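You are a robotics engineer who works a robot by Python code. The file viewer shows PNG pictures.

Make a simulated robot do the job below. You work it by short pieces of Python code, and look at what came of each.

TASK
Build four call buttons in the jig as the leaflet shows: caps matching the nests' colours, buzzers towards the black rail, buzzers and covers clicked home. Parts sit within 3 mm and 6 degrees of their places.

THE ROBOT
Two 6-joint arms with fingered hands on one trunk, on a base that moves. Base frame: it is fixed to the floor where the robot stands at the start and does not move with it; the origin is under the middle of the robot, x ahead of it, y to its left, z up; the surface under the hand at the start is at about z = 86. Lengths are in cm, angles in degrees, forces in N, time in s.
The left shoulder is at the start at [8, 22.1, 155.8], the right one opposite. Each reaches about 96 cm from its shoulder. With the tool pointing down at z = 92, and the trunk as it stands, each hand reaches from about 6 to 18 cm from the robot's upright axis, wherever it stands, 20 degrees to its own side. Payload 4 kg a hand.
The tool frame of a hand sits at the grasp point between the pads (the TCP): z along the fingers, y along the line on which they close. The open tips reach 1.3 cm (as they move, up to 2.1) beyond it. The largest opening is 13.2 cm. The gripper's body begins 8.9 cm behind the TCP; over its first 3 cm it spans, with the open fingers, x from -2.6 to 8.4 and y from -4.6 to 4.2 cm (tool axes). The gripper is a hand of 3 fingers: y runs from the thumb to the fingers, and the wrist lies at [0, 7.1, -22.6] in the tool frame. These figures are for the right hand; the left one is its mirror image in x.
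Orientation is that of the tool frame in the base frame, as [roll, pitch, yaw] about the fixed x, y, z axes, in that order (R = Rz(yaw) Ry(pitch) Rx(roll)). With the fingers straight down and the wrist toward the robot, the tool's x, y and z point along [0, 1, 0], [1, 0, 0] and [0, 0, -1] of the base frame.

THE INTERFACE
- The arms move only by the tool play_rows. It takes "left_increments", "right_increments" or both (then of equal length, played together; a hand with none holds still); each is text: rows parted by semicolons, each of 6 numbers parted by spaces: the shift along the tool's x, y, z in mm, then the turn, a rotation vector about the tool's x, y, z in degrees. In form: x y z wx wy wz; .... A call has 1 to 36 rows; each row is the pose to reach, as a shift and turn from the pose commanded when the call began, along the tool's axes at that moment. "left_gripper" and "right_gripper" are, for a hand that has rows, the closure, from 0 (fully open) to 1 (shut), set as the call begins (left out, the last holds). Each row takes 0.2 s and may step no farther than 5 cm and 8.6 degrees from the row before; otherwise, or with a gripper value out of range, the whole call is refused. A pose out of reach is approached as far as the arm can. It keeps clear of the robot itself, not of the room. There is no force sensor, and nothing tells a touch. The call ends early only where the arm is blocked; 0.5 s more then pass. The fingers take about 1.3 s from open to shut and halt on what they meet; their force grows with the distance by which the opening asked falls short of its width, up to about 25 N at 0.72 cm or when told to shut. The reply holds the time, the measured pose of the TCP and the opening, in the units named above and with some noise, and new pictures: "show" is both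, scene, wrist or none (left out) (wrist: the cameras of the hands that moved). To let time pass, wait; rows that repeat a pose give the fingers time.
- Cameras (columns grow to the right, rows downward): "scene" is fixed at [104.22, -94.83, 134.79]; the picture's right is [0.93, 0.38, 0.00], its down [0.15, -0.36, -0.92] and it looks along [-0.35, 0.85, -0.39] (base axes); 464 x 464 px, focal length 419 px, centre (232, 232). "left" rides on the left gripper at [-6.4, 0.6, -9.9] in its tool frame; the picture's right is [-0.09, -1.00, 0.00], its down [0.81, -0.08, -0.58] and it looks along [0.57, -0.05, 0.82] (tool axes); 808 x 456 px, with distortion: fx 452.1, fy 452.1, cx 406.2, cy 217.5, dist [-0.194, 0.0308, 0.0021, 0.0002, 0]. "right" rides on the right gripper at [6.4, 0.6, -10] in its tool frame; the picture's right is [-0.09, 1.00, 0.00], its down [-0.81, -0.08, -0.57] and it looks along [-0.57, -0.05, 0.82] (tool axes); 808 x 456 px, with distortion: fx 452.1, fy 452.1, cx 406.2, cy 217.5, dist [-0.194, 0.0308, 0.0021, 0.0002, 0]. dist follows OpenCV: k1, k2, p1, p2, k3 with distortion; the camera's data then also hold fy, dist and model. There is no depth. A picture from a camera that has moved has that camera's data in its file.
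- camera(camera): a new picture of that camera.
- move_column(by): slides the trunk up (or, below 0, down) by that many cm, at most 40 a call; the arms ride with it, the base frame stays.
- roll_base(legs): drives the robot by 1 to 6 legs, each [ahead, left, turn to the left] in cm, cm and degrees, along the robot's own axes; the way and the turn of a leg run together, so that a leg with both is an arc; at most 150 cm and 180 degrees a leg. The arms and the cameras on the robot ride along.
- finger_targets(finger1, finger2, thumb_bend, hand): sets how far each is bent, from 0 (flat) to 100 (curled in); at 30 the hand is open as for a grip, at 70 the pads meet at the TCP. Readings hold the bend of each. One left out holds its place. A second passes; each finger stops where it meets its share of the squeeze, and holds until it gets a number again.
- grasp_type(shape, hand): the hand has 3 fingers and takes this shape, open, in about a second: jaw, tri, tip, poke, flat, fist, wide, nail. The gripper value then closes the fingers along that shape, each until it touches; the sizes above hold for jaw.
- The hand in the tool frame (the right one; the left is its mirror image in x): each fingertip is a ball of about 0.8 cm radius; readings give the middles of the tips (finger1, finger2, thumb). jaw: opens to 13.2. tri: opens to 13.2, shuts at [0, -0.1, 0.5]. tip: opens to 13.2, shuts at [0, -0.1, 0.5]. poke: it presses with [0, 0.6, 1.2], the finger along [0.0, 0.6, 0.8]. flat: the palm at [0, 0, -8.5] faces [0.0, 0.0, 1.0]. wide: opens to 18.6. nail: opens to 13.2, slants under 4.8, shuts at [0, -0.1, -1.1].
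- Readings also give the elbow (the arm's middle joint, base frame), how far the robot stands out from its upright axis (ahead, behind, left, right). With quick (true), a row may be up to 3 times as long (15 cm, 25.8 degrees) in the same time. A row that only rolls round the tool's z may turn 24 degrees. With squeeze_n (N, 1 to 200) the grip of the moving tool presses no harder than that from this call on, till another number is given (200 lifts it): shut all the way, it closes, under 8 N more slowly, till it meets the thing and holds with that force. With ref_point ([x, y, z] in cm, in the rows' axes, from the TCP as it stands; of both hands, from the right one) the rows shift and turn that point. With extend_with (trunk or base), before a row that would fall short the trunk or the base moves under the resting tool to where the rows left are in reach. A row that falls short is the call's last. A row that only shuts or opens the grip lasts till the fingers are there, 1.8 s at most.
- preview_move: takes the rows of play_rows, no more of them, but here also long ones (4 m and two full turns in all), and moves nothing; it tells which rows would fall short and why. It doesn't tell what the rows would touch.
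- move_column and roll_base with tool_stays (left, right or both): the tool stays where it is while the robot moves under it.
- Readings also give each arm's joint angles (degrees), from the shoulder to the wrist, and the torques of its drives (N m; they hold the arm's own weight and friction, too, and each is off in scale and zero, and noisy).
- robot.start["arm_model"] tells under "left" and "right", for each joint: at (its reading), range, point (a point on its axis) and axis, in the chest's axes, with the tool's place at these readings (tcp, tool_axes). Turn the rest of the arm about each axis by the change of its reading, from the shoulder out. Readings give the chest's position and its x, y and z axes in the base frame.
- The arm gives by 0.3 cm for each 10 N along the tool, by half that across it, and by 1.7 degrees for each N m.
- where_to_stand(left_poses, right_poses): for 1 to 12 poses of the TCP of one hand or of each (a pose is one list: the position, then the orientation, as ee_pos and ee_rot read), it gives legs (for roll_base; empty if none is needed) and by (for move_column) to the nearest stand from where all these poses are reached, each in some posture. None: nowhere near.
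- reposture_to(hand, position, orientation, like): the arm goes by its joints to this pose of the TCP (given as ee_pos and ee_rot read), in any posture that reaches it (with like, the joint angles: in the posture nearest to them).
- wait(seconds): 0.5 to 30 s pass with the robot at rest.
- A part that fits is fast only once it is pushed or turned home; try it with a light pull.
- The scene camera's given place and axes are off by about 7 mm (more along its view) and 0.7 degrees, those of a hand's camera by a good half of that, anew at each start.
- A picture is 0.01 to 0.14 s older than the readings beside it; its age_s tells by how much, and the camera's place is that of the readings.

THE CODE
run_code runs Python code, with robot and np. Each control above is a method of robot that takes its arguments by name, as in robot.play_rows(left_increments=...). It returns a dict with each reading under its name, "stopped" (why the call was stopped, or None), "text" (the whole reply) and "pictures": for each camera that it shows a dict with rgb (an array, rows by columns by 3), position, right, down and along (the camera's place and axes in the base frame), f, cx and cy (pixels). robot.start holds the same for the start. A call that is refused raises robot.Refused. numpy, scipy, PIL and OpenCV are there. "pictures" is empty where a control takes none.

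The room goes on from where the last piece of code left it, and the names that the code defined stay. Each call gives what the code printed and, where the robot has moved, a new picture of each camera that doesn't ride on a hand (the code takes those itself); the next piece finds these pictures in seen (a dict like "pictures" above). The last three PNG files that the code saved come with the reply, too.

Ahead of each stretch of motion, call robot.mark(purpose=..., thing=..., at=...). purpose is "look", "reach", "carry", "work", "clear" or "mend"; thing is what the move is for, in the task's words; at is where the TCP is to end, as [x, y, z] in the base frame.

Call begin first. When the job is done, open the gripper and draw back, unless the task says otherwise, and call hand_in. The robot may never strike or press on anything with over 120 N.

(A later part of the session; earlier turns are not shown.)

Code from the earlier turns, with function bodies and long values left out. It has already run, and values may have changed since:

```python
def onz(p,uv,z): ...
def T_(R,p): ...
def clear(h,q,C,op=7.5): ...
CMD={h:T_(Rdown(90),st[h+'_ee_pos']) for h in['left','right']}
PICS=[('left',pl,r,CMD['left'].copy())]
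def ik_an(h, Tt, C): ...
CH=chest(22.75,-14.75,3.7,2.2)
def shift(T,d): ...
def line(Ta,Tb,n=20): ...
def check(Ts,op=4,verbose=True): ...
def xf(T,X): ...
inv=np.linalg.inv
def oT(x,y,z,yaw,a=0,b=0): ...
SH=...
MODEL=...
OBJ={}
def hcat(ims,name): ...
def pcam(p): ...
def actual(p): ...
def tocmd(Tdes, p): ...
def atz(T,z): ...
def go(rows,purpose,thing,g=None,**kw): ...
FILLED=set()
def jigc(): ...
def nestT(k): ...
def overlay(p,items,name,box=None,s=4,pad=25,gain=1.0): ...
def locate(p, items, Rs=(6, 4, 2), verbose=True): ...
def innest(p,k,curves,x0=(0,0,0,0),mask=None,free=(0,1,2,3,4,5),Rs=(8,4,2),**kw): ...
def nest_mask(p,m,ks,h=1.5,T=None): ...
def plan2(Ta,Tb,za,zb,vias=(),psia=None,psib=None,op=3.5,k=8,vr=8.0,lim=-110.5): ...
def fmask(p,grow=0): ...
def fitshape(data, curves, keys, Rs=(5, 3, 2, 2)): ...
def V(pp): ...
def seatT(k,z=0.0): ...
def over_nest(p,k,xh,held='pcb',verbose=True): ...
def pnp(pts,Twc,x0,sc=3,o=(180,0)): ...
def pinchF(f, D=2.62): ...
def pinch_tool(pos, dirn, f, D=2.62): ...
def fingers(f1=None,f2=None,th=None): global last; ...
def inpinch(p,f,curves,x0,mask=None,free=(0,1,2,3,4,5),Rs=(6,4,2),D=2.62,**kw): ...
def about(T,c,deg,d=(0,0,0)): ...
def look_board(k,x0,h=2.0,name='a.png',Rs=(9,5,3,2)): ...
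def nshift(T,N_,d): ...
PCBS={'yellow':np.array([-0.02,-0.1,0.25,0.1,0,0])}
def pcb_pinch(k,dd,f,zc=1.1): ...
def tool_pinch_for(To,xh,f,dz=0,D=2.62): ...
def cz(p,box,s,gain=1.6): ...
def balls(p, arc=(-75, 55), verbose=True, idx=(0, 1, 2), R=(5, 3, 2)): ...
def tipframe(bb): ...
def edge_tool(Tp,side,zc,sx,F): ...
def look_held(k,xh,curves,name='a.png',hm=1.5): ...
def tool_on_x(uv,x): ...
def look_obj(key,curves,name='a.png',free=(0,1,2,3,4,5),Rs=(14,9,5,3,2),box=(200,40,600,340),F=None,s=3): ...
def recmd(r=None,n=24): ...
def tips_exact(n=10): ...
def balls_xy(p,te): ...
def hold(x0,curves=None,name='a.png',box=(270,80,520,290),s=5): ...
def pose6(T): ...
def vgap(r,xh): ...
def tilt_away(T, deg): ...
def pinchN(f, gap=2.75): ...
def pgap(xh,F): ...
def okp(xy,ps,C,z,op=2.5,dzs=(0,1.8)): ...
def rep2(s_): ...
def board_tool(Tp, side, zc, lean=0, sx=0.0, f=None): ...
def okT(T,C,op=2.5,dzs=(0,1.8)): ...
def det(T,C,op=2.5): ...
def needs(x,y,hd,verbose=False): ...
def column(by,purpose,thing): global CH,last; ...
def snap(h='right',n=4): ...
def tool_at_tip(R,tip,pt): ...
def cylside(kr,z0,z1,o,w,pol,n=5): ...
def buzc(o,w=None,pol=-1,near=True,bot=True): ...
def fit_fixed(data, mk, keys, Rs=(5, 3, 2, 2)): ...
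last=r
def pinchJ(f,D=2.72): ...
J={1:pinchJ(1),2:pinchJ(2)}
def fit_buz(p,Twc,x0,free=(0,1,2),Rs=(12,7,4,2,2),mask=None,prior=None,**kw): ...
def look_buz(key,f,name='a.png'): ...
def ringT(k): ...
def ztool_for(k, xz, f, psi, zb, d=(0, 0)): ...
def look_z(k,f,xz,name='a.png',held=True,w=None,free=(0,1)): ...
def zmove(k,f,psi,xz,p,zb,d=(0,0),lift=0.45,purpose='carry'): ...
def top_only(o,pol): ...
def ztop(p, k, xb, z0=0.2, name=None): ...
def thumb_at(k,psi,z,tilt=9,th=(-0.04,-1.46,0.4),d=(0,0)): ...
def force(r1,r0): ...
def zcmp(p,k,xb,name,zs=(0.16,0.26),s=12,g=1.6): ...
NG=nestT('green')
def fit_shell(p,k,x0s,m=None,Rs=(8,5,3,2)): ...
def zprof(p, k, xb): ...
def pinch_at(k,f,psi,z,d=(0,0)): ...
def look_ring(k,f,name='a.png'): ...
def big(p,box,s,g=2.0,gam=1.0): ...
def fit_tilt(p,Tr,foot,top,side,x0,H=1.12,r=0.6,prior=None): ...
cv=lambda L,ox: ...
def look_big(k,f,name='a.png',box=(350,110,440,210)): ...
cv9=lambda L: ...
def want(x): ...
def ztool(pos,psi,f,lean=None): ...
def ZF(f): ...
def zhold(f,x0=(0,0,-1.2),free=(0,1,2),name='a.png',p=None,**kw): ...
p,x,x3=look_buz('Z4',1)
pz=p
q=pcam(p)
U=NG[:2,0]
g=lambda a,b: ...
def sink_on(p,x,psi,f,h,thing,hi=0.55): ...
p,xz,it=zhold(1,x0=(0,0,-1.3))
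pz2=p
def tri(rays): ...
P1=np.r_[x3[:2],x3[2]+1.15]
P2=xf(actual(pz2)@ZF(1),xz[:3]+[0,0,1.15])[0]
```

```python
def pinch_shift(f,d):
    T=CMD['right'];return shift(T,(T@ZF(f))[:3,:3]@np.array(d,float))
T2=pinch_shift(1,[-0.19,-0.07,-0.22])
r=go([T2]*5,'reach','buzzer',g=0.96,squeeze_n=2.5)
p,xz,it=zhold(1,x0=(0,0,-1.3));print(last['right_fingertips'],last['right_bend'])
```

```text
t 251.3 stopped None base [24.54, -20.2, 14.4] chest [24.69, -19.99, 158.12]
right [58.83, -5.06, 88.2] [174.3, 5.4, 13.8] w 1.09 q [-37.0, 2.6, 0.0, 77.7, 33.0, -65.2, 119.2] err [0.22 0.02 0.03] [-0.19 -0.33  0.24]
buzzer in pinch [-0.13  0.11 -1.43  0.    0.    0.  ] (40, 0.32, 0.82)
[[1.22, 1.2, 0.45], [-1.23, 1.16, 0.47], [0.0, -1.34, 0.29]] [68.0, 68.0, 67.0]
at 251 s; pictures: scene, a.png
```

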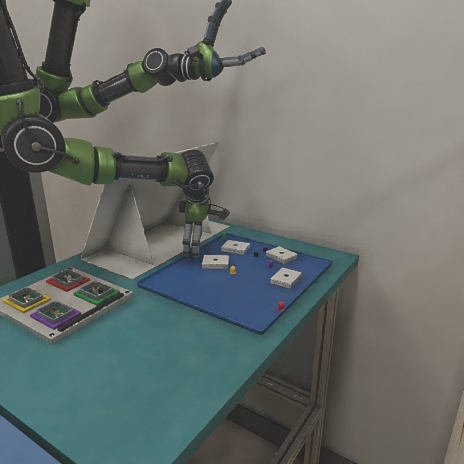

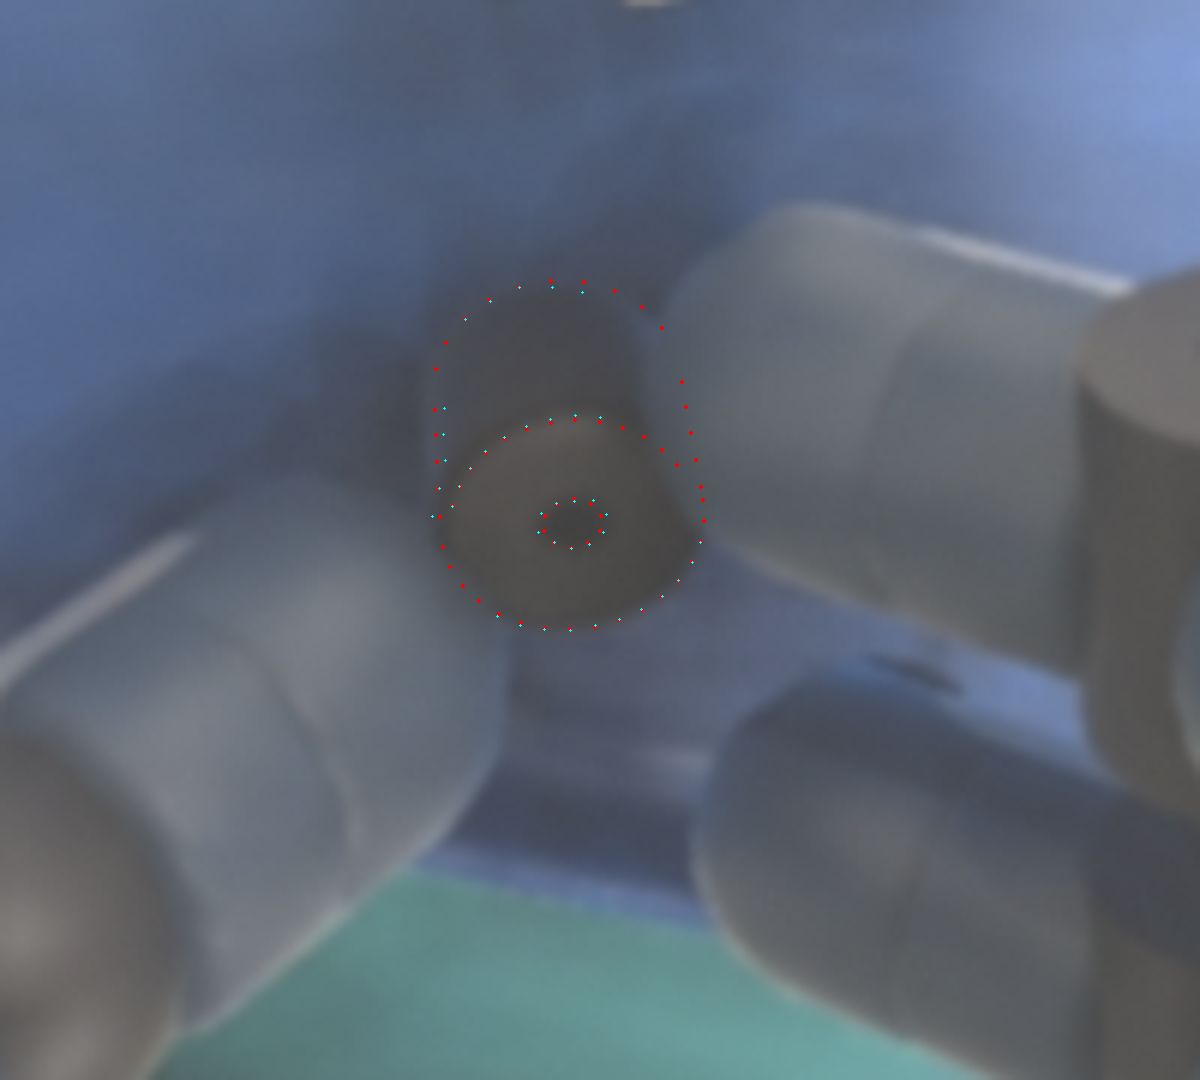

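```python
T0=CMD['right'].copy()
r=go([shift(T0,[0,0,0.5]),shift(T0,[0,0,1.3]),shift(T0,[0,0,2.1])],'carry','buzzer')
p,xz,it=zhold(1,x0=(-0.05,0.1,-1.3));print(last['right_fingertips'],last['right_bend'])
_,xz1,_=zhold(1,x0=(-0.05,0.1,-1.3),free=(0,1),p=p,name=None)
```

```text
t 252.4 stopped None base [24.54, -20.2, 14.4] chest [24.69, -19.99, 158.12]
right [58.58, -5.11, 90.25] [174.5, 5.2, 13.8] w 1.04 q [-37.0, 1.7, 0.0, 82.2, 32.1, -68.1, 121.3] err [-0.03 -0.03 -0.02] [ 0.01 -0.13  0.26]
buzzer in pinch [-0.16  0.13 -1.46  0.    0.    0.  ] (44, 0.24, 0.91)
[[1.22, 1.2, 0.45], [-1.21, 1.18, 0.47], [0.0, -1.34, 0.29]] [68.0, 68.0, 67.0]
buzzer in pinch [-0.06  0.07 -1.3   0.    0.    0.  ] (44, 0.37, 0.86)
at 252 s; pictures: scene, a.png
```

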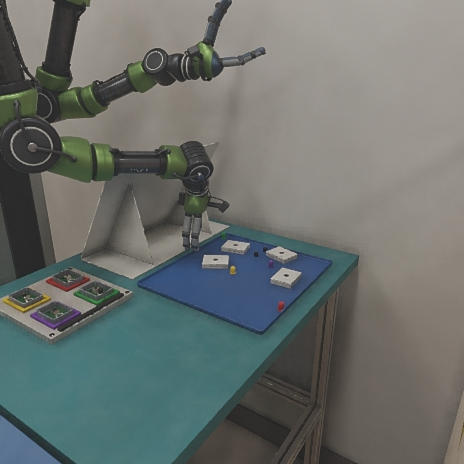

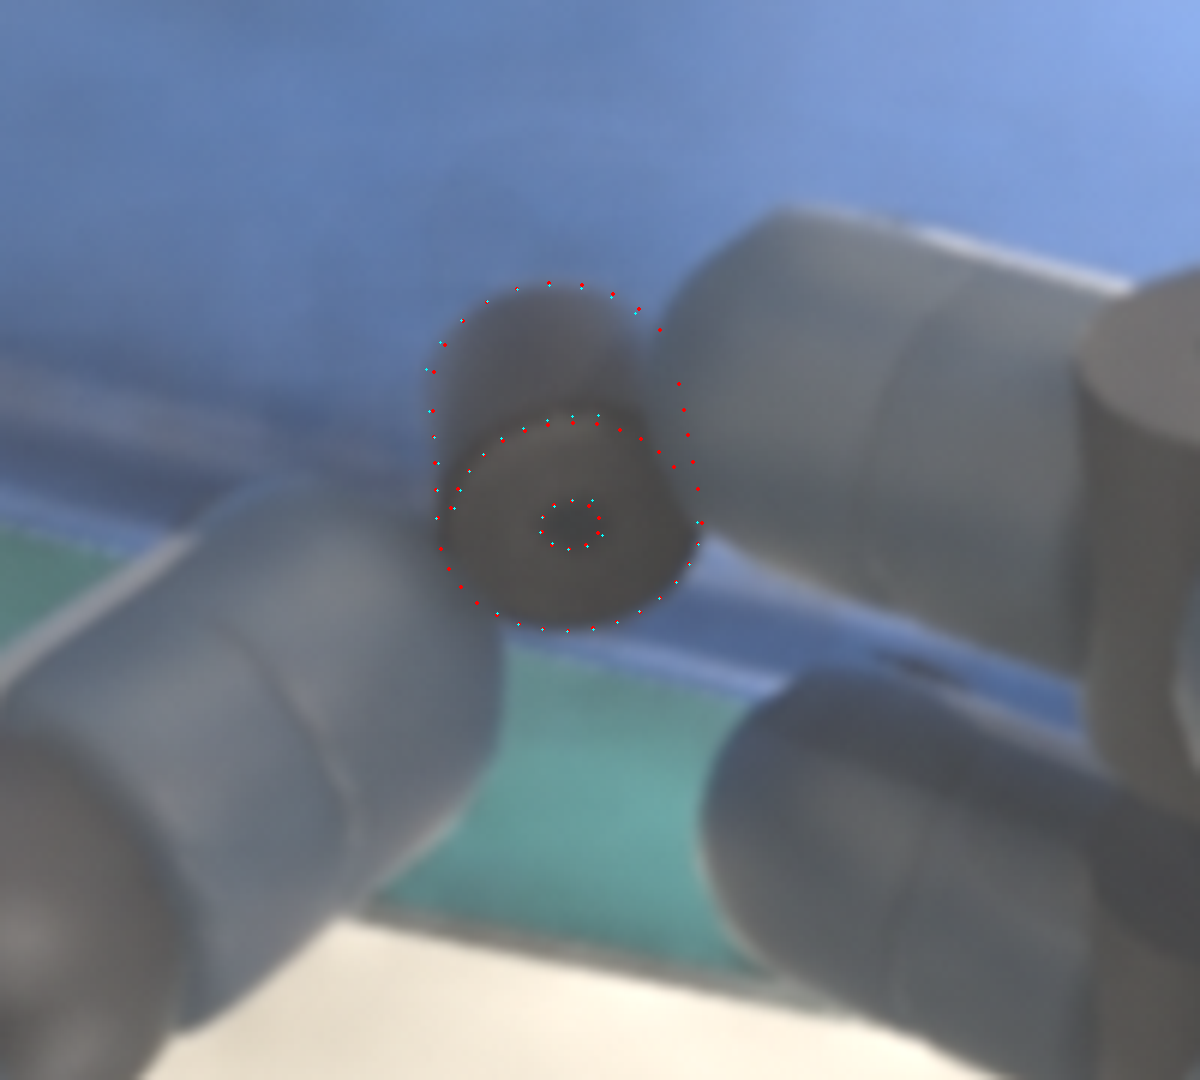

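```python
xz=np.array([-0.07,0.08,-1.32,0,0,0]);k='red';f=1;psi=-101
Tb=ztool_for(k,xz,f,psi,1.2);print(Tb[:3,3])
for vias in([],[(51,-22,92.5,-92)]):
    rows,ok=plan2(CMD['right'],Tb,92.0,92.3,vias=vias,op=1.5);print(ok)
    if ok:break
assert ok
r=go(rows,'carry','buzzer')
p,xz,xb=look_z(k,f,xz)
```

```text
[ 39.39 -29.41  90.75]
rows 11 joint margin 18.7 stand clear -4.0 max dq [3. 7. 0. 6. 1. 5. 4.] tilt 7 
 low z [89.8 90.7 90.7 90.8 90.8 90.8 90.9 90.9 90.9 90.2 89.4] 
 q end [-46. -47.   0. 115.  24. -39. 148.]
False
rows 12 joint margin 18.7 stand clear -0.5 max dq [ 9.  6.  0.  6.  4.  7. 10.] tilt 7 
 low z [89.8 90.7 90.9 91.  91.1 91.1 91.2 91.1 91.1 91.  90.2 89.4] 
 q end [-46. -47.   0. 115.  24. -39. 148.]
False
Traceback (most recent call last):
  File "code218", line 6, in <module>
    assert ok
           ^^
AssertionError
at 252 s; pictures: none, as the robot has not moved
```

```python
for vias in([(55,-20,92.3,-88),(47,-27.5,92.3,-98)],[(54.5,-22,92.3,-90)],[(56,-16,92.3,-84),(49,-27,92.3,-97)],[(53,-25,92.3,-94)]):
    rows,ok=plan2(CMD['right'],Tb,92.0,92.3,vias=vias,op=1.5);print(ok,[round(clear('right',ik_an('right',T,CH),CH,1.5),1) for T in rows])
```

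```text
rows 12 joint margin 18.7 stand clear 1.1 max dq [12.  6.  0.  6.  5.  8. 13.] tilt 7 
 low z [89.8 90.7 90.8 90.9 91.  91.  91.  91.  91.  91.  90.2 89.4] 
 q end [-46. -47.   0. 115.  24. -39. 148.]
True [np.float64(2.3), np.float64(3.4), np.float64(4.8), np.float64(5.1), np.float64(4.6), np.float64(3.6), np.float64(1.9), np.float64(1.1), np.float64(1.8), np.float64(3.2), np.float64(3.9), np.float64(3.9)]
rows 12 joint margin 18.7 stand clear 1.1 max dq [12.  6.  0.  5.  6.  8. 14.] tilt 7 
 low z [89.8 90.7 90.8 90.9 90.9 91.  91.  91.  91.  91.  90.2 89.4] 
 q end [-46. -47.   0. 115.  24. -39. 148.]
True [np.float64(2.3), np.float64(3.4), np.float64(4.9), np.float64(5.4), np.float64(5.1), np.float64(4.2), np.float64(2.3), np.float64(1.1), np.float64(1.6), np.float64(3.0), np.float64(3.8), np.float64(3.9)]
rows 12 joint margin 18.7 stand clear 1.5 max dq [13.  6.  0.  6.  6.  8. 14.] tilt 7 
 low z [89.8 90.7 90.9 90.9 91.  91.  91.  91.  91.  91.  90.2 89.4] 
 q end [-46. -47.   0. 115.  24. -39. 148.]
True [np.float64(2.3), np.float64(3.4), np.float64(4.6), np.float64(4.5), np.float64(4.0), np.float64(3.2), np.float64(2.0), np.float64(1.5), np.float64(2.1), np.float64(3.3), np.float64(3.9), np.float64(3.9)]
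rows 12 joint margin 18.7 stand clear 1.9 max dq [13.  6.  0.  5.  6.  8. 15.] tilt 7 
 low z [89.8 90.7 90.8 90.8 90.9 90.9 91.  91.  91.  91.  90.3 89.4] 
 q end [-46. -47.   0. 115.  24. -39. 148.]
True [np.float64(2.3), np.float64(3.5), np.float64(4.9), np.float64(5.5), np.float64(5.3), np.float64(4.6), np.float64(3.2), np.float64(1.9), np.float64(2.0), np.float64(3.2), np.float64(3.9), np.float64(3.9)]
at 252 s; pictures: none, as the robot has not moved
```

```python
r=go(rows,'carry','buzzer')
p,xz,xb=look_z(k,f,xz)
```

```text
t 256.1 stopped None base [24.54, -20.2, 14.4] chest [24.54, -20.19, 158.28]
right [39.52, -29.26, 90.56] [174.7, 4.9, -10.9] w 1.04 q [-48.0, -46.9, 0.0, 115.4, 21.9, -38.0, 151.4] err [ 0.13  0.15 -0.19] [-0.05  0.33 -0.14]
located [ 39.43 -29.4   90.66] psi -100.60 tilt [-5.89 -4.32] vs meas [-0.03  0.14 -0.04 -0.01 -0.02  0.14] vs cmd [ 0.04  0.02 -0.08] 57 med 0.10
buzzer in pinch [-0.06  0.05 -1.32  0.    0.    0.  ] (29, 0.38, 0.72)
board [-0.14  0.04  0.18 -1.67  0.    0.  ] (37, 0.34, 0.92)
buzzer foot from ring [0.09 0.07 1.12] tilt [-0.24  0.1 ]
tips in nest [[2.16, -1.18, 2.68], [-0.26, -1.2, 2.86], [0.89, 1.35, 2.7]]
at 256 s; pictures: scene, a.png
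```

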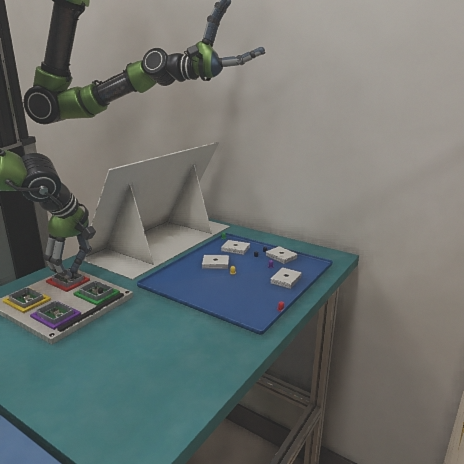

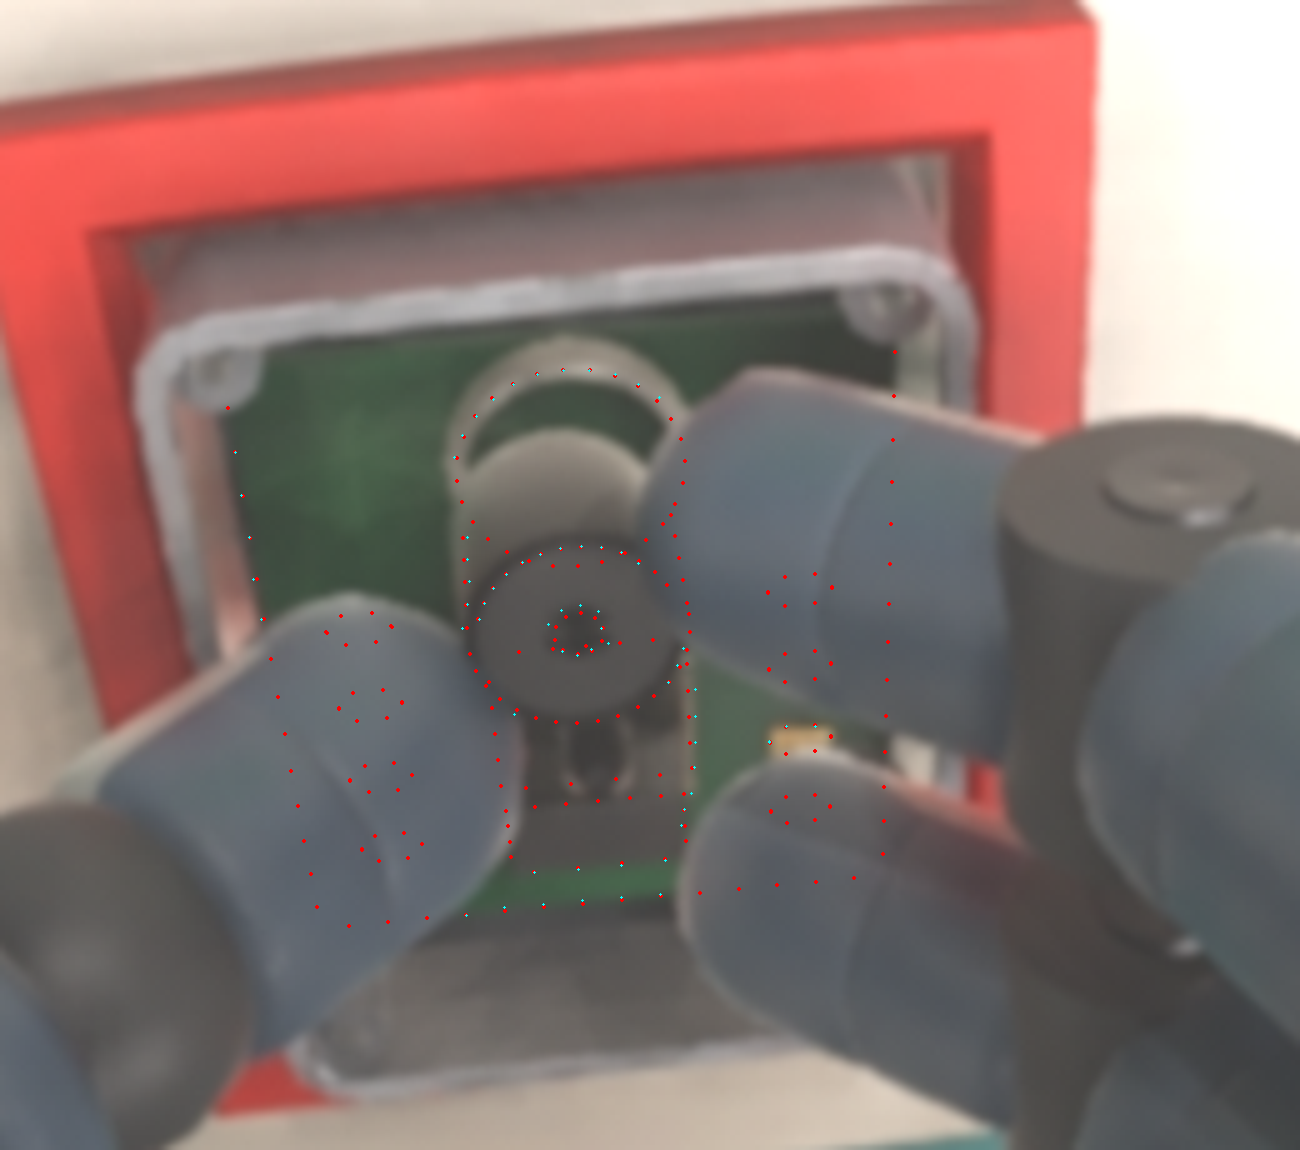

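```python
PCBS[k][:4]=xb[:4]
zmove(k,f,psi,xz,p,0.68,d=(0,0.0))
p,xz,xb=look_z(k,f,xz)
```

```text
t 256.8 stopped None base [24.54, -20.2, 14.4] chest [24.51, -20.19, 158.28]
right [39.47, -29.31, 90.42] [174.8, 5.7, -10.9] w 1.04 q [-45.4, -46.8, 0.0, 114.9, 24.9, -38.7, 147.1] err [0.18 0.15 0.11] [-0.06 -0.24 -0.2 ]
located [ 39.36 -29.46  90.42] psi -100.49 tilt [-6.56 -4.02] vs meas [-0.    0.1   0.09  0.01 -0.01  0.07] vs cmd [ 0.07 -0.01  0.11] 58 med 0.12
buzzer in pinch [-0.06  0.05 -1.32  0.    0.    0.  ] (28, 0.48, 0.71)
board [-0.15  0.05  0.18 -2.08  0.    0.  ] (40, 0.44, 0.9)
buzzer foot from ring [ 0.02 -0.01  0.87] tilt [ 0.5  -0.04]
tips in nest [[2.1, -1.25, 2.41], [-0.32, -1.28, 2.63], [0.83, 1.27, 2.46]]
at 257 s; pictures: scene, a.png
```

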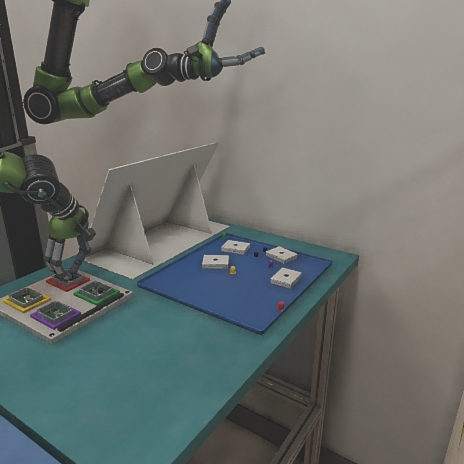

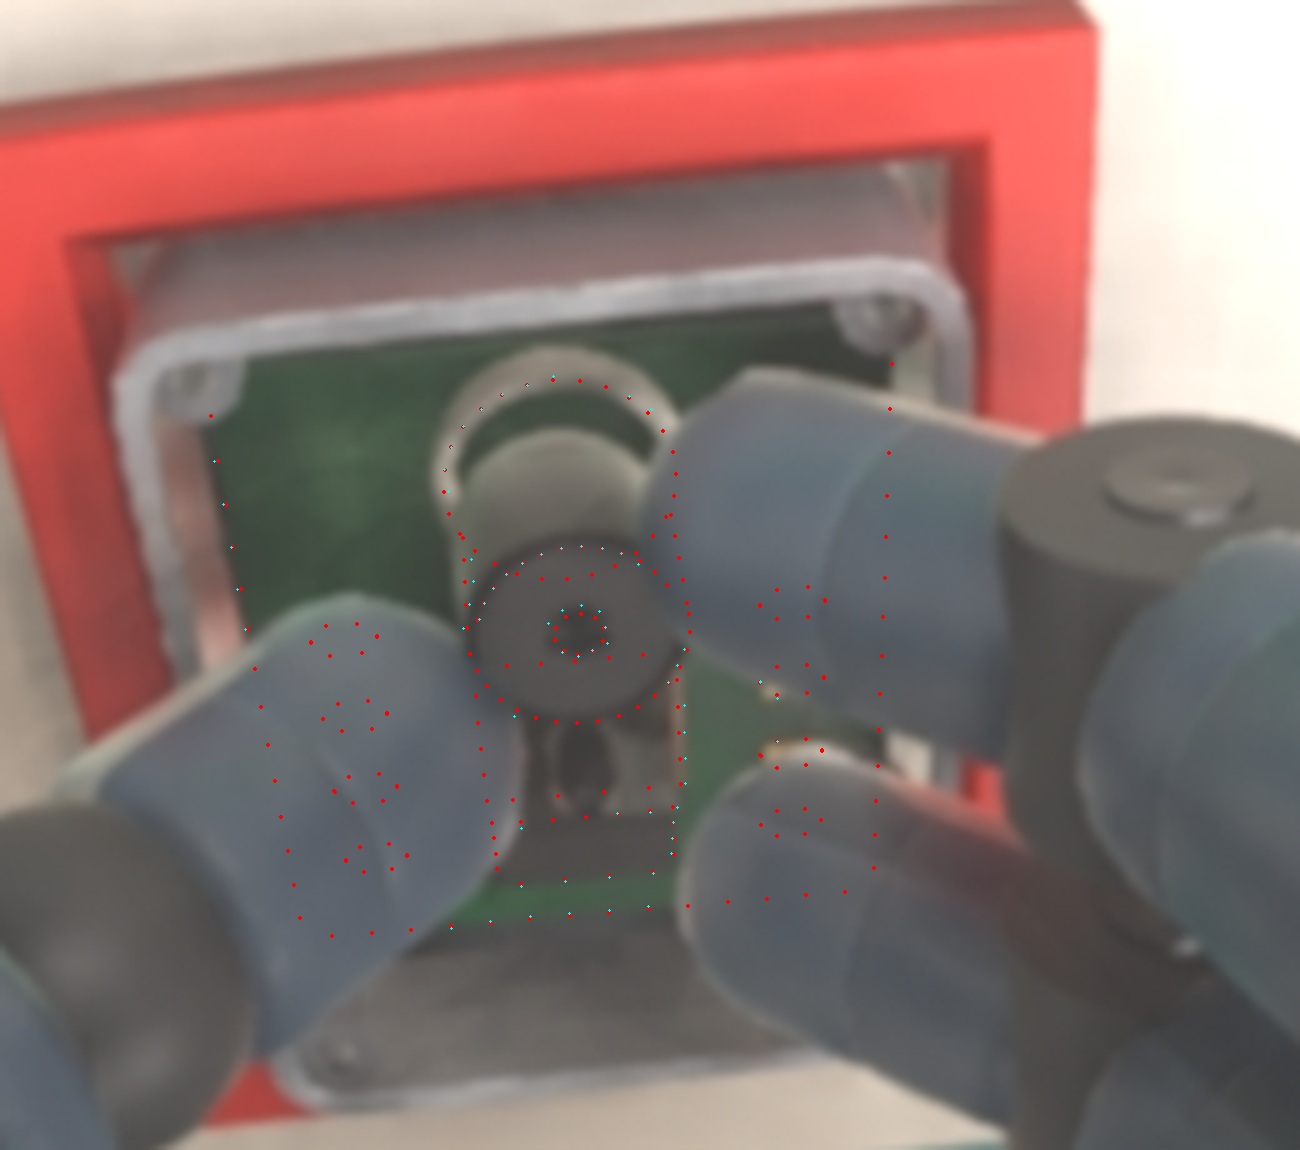

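```python
PCBS[k][:4]=xb[:4]
T0=CMD['right'].copy()
go([shift(T0,[0,0,-0.28]),shift(T0,[0,0,-0.5])],'carry','buzzer')
p,xz,xb=look_z(k,f,xz)
```

```text
t 257.5 stopped None base [24.54, -20.2, 14.4] chest [24.55, -20.21, 158.28]
right [39.24, -29.48, 89.72] [174.8, 5.7, -10.9] w 1.05 q [-45.7, -46.5, 0.0, 113.8, 25.2, -37.9, 146.9] err [-0.05 -0.02 -0.09] [-0.06 -0.24 -0.2 ]
located [ 39.27 -29.59  89.86] psi -100.51 tilt [-6.61 -4.01] vs meas [ 0.02  0.09 -0.04 -0.02 -0.01  0.12] vs cmd [-0.02 -0.13  0.05] 58 med 0.13
buzzer in pinch [-0.08  0.07 -1.32  0.    0.    0.  ] (30, 0.32, 0.83)
board [-0.16 -0.12  0.18 -0.75  0.    0.  ] (33, 0.25, 0.85)
buzzer foot from ring [-0.06 -0.01  0.31] tilt [ 0.54 -0.04]
tips in nest [[2.04, -1.39, 1.85], [-0.38, -1.42, 2.07], [0.77, 1.13, 1.9]]
at 258 s; pictures: scene, a.png
```

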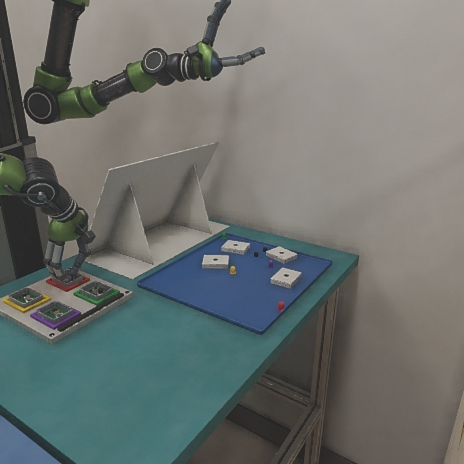

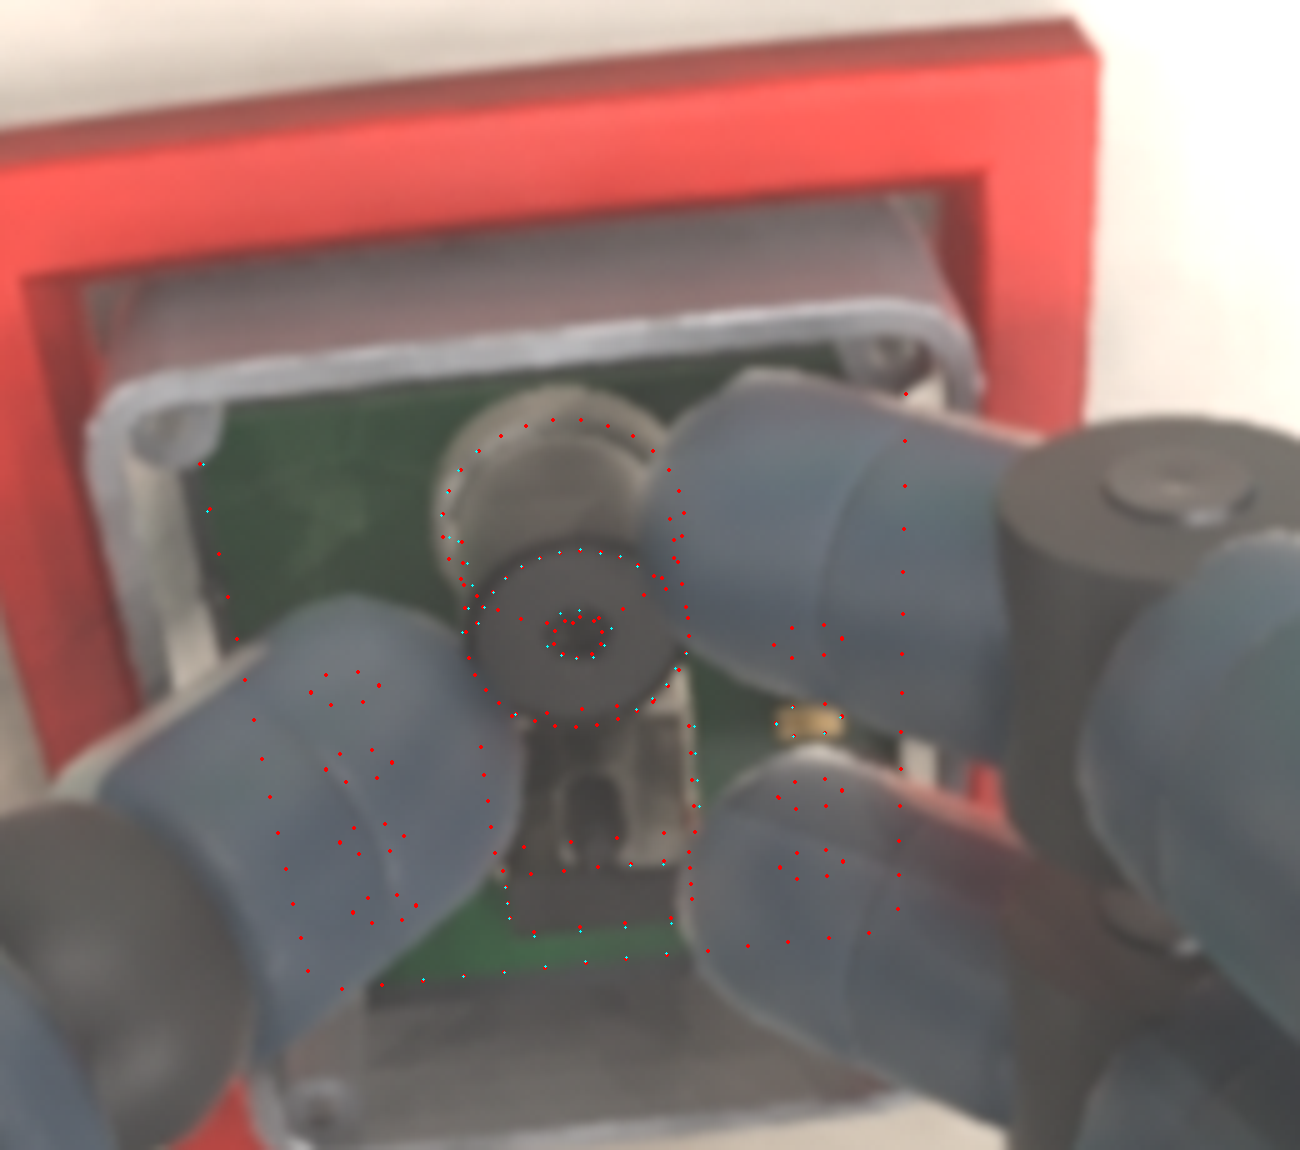

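```python
PCBS[k][:4]=xb[:4]
T0=CMD['right'].copy()
go([nshift(T0,NG,[0.08,0.1,0.06]),nshift(T0,NG,[0.16,0.22,0.1])],'carry','buzzer')
p,xz,xb=look_z(k,f,xz)
```

```text
t 258.4 stopped None base [24.54, -20.2, 14.4] chest [24.55, -20.21, 158.28]
right [39.55, -29.37, 90.01] [174.8, 5.7, -11.0] w 1.05 q [-44.8, -46.2, 0.0, 114.0, 25.5, -38.7, 146.2] err [ 0.06 -0.09  0.1 ] [-0.05 -0.24 -0.1 ]
located [ 39.52 -29.33  90.03] psi -100.58 tilt [-6.57 -4.  ] vs meas [-0.02 -0.01  0.04  0.01 -0.01  0.07] vs cmd [ 0.03 -0.06  0.11] 58 med 0.12
buzzer in pinch [-0.06  0.05 -1.32  0.    0.    0.  ] (27, 0.35, 0.78)
board [-0.01 -0.    0.18  1.5   0.    0.  ] (17, 0.13, 0.71)
buzzer foot from ring [0.01 0.1  0.47] tilt [ 0.5  -0.08]
tips in nest [[2.23, -1.09, 2.02], [-0.19, -1.12, 2.24], [0.96, 1.43, 2.07]]
at 258 s; pictures: scene, a.png
```

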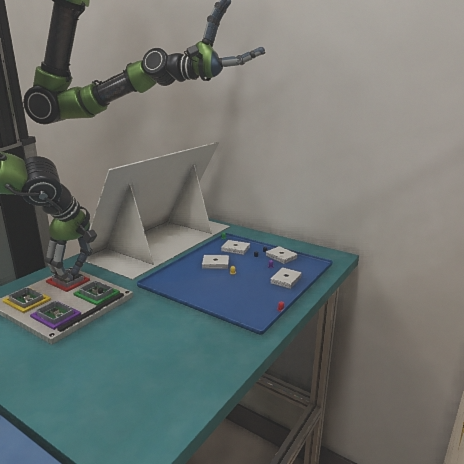

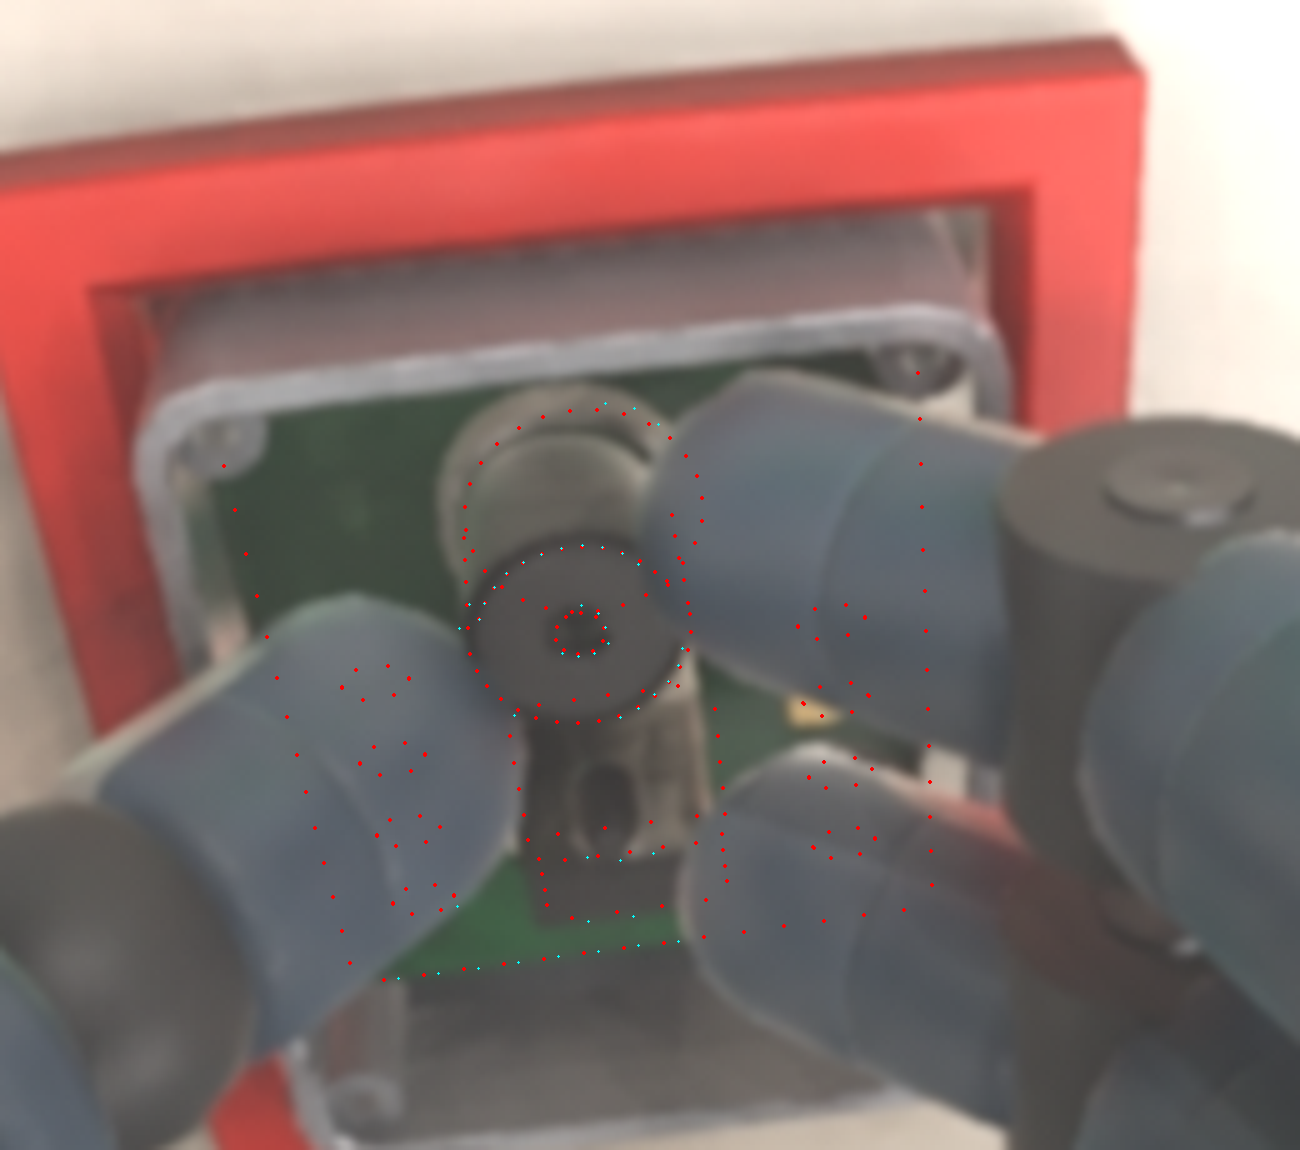

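```python
PCBS[k][:4]=[-0.01,0.1,0.18,1.0]
def to_thumb(k,psi_t,p,up=1.0,z=2.72,tilt=9,pre=(0,0,-0.08)):
    T0=nshift(CMD['right'],NG,pre);Tc=tocmd(thumb_at(k,psi_t,z,tilt),p)
    Tu=shift(T0,[0,0,up]);L_=line(Tu,Tc,4)
    rows=[T0,T0,shift(T0,[0,0,0.45*up]),Tu,shift(L_[1],[0,0,0.2]),shift(L_[2],[0,0,0.2]),Tc]
    assert check(rows,1.5)
    print('thumb z',[round(xf(inv(ringT(k))@T,[0,-1.46,.42])[0][2],2) for T in rows])
    return rows
rows=to_thumb(k,-94,p,up=0.9)
r=go(rows,'work','buzzer',g=0.915,squeeze_n=200)
def look_ring(k,f,name='a.png'):
    p=snap('right',8);m=fmask(p)
    locate(p,[(oT(*OBJ['jig']),jigc(),nest_mask(p,m.copy(),FILLED,1.6))])
    xb,itb,qb=innest(p,k,MODEL['pcb'],x0=PCBS[k][:4],mask=m,free=(0,1,3),Rs=(8,5,3,2));print('board',xb,qb)
    Tr=nestT(k)@oT(*xb[:4])@T_(np.eye(3),[SH['rx'],0,0])
    tp=xf(inv(Tr)@actual(p),p['r']['right_fingertips']);print('tips from ring',tp.round(2).tolist(),p['r']['right_bend'],'pinch',(inv(Tr)@actual(p)@J[f])[:3,3])
    im=zprof(p,k,xb);a=overlay(p,[(itb[0],itb[1],None)],None,box=(230,50,510,290),s=3,gain=1.3);hcat([a,im],name)
    return p,xb
pP,xb=look_ring(k,f)
```

```text
rows 7 joint margin 14.0 stand clear 3.7 max dq [4. 0. 0. 1. 4. 1. 4.] tilt 9 
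 low z [88.5 88.5 88.9 89.4 89.6 89.7 89.5] 
 q end [-57. -47.   0. 117.  12. -40. 158.]
thumb z [np.float64(1.55), np.float64(1.55), np.float64(1.96), np.float64(2.45), np.float64(2.7), np.float64(2.74), np.float64(2.59)]
t 260.5 stopped None base [24.54, -20.2, 14.4] chest [24.56, -20.21, 158.28]
right [39.81, -30.62, 91.01] [170.9, -0.2, -4.2] w 1.09 q [-58.8, -47.2, 0.0, 116.8, 9.8, -39.7, 161.5] err [-0.04 -0.03  0.05] [-0.14 -0.1   0.22]
located [ 39.86 -30.73  91.03] psi -94.30 tilt [-0.54 -9.02] vs meas [ 0.09  0.06  0.05 -0.01 -0.02  0.04] vs cmd [ 0.01 -0.14  0.07] 67 med 0.14
board [-0.04  0.1   0.18  1.06  0.    0.  ] (63, 0.13, 0.97)
tips from ring [[1.6, -2.53, 3.02], [-0.78, -2.94, 2.93], [0.07, -0.01, 2.73]] [67.0, 66.0, 67.0] pinch [ 0.78 -1.28  2.85]
ring | [0.01 0.  ] | (13, 0.29, 1.0) | hole y 0.000 z 0.200 n0 | far y 0.000 z 0.200 n0 | near y -0.018 z 0.188 n17 | both y -0.018 z 0.188 n17
at 261 s; pictures: scene, a.png
```

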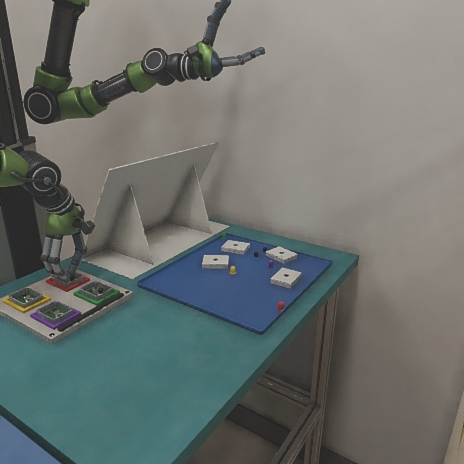

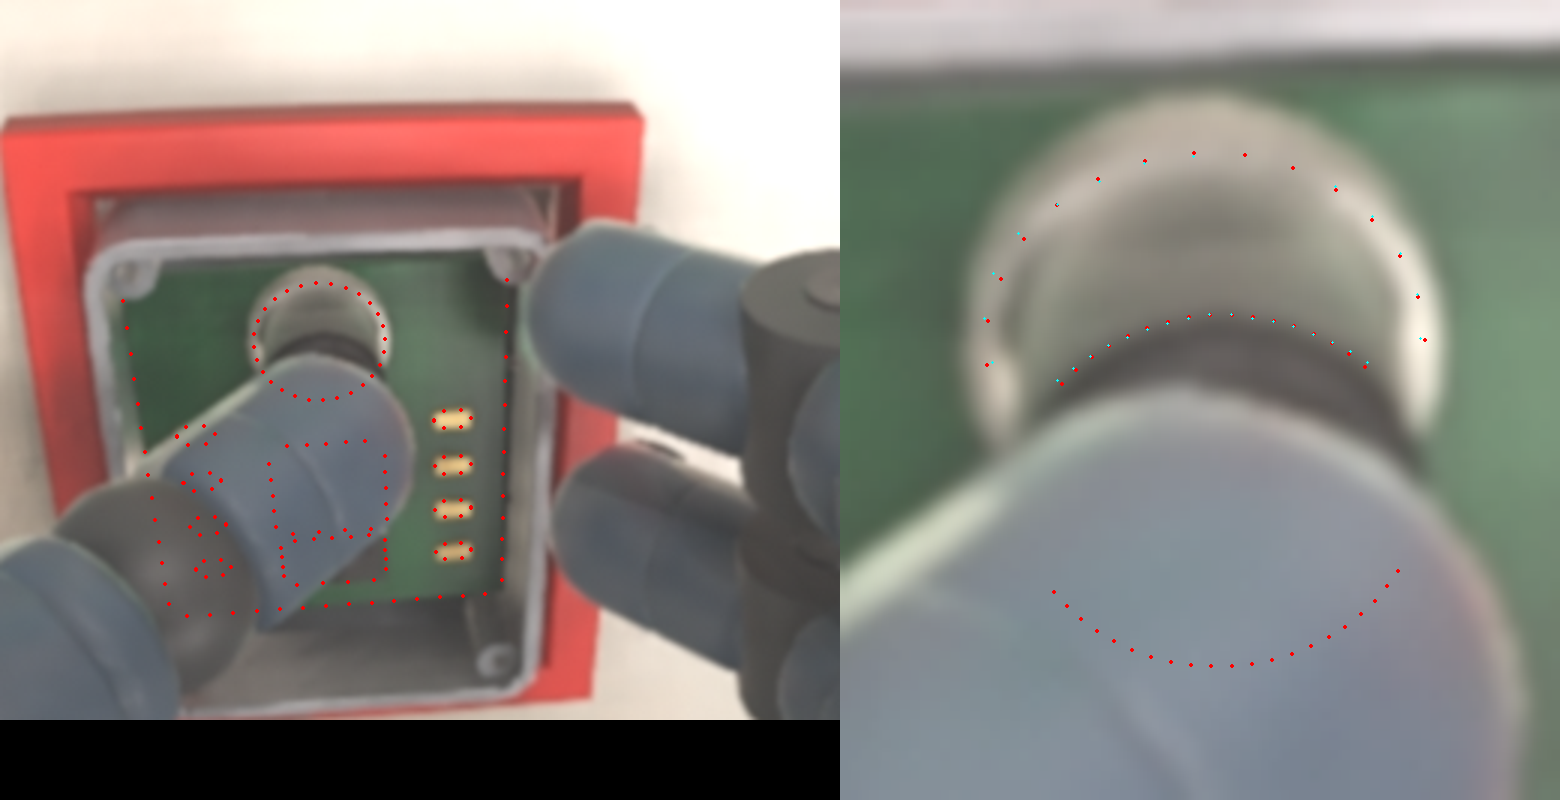

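```python
PCBS[k][:4]=xb[:4]
def press_thumb(k,f,depth=1.2,dx=(0,0),side=0.18):
    Tp0=CMD['right'].copy();r0=last;back=-Tp0[:3,1].copy();back[2]=0;back/=np.linalg.norm(back)
    P=lambda s,b:shift(nshift(Tp0,NG,[dx[0],dx[1],-s*depth]),back*b*side)
    r=go([P(.25,.25),P(.5,.45),P(.75,.72),P(1,1)],'work','buzzer');force(r,r0)
    p1,_=look_ring(k,f,'a.png')
    r=go([P(.75,.72),P(.5,.3),P(.25,0),P(-.1,0)],'work','buzzer')
    p2,xb=look_ring(k,f,'b.png');return p1,p2,xb
pQ,pR,xb=press_thumb(k,f,1.2,(-0.03,0.03))
```

```text
t 261.9 stopped None base [24.54, -20.2, 14.4] chest [24.5, -20.19, 158.3]
right [39.87, -29.93, 90.3] [171.4, -0.2, -4.3] w 1.1 q [-59.4, -46.1, 0.0, 115.3, 9.6, -38.8, 162.4] err [0.03 0.44 0.54] [ 0.36 -0.11  0.32]
dtau [-0.39 -1.4  -0.34 -6.16 -0.46 -0.59 -0.08] F [-0.8 -0.4 18.7] Jz [ 0.    0.1   0.34  0.01  0.04 -0.  ]
located [ 39.91 -30.04  90.39] psi -94.40 tilt [-0.48 -8.61] vs meas [ 0.05  0.1  -0.04 -0.02 -0.03  0.05] vs cmd [0.06 0.33 0.63] 73 med 0.16
board [0.02 0.1  0.18 0.62 0.   0.  ] (66, 0.28, 0.98)
tips from ring [[1.47, -1.83, 2.37], [-0.9, -2.25, 2.27], [0.02, 0.12, 2.39]] [67.0, 66.0, 68.0] pinch [ 0.64 -0.58  2.22]
ring | [0.01 0.  ] | (15, 0.26, 0.93) | hole y 0.000 z 0.200 n0 | far y 0.000 z 0.200 n0 | near y 0.012 z 0.128 n16 | both y 0.012 z 0.128 n16
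t 263.3 stopped None base [24.54, -20.19, 14.4] chest [24.59, -20.17, 158.26]
right [39.95, -30.54, 91.11] [170.9, -0.1, -4.2] w 1.16 q [-58.8, -47.2, 0.0, 117.1, 9.7, -40.0, 161.7] err [0.12 0.01 0.03] [-0.14 -0.2   0.21]
located [ 39.9  -30.56  91.13] psi -94.28 tilt [-0.55 -9.06] vs meas [-0.08 -0.02  0.02  0.01 -0.03  0.07] vs cmd [ 0.07 -0.01  0.05] 68 med 0.10
board [-0.06  0.13  0.18 -0.44  0.    0.  ] (80, 0.2, 0.94)
tips from ring [[1.7, -2.31, 3.12], [-0.67, -2.78, 3.03], [0.02, 0.84, 2.5]] [67.0, 66.0, 65.0] pinch [ 0.84 -1.08  2.95]
ring | [0.01 0.01] | (15, 0.25, 0.93) | hole y 0.028 z 0.219 n10 | far y -0.003 z 0.213 n11 | near y 0.006 z 0.112 n18 | both y -0.026 z 0.152 n28
at 263 s; pictures: scene, a.png, b.png
```

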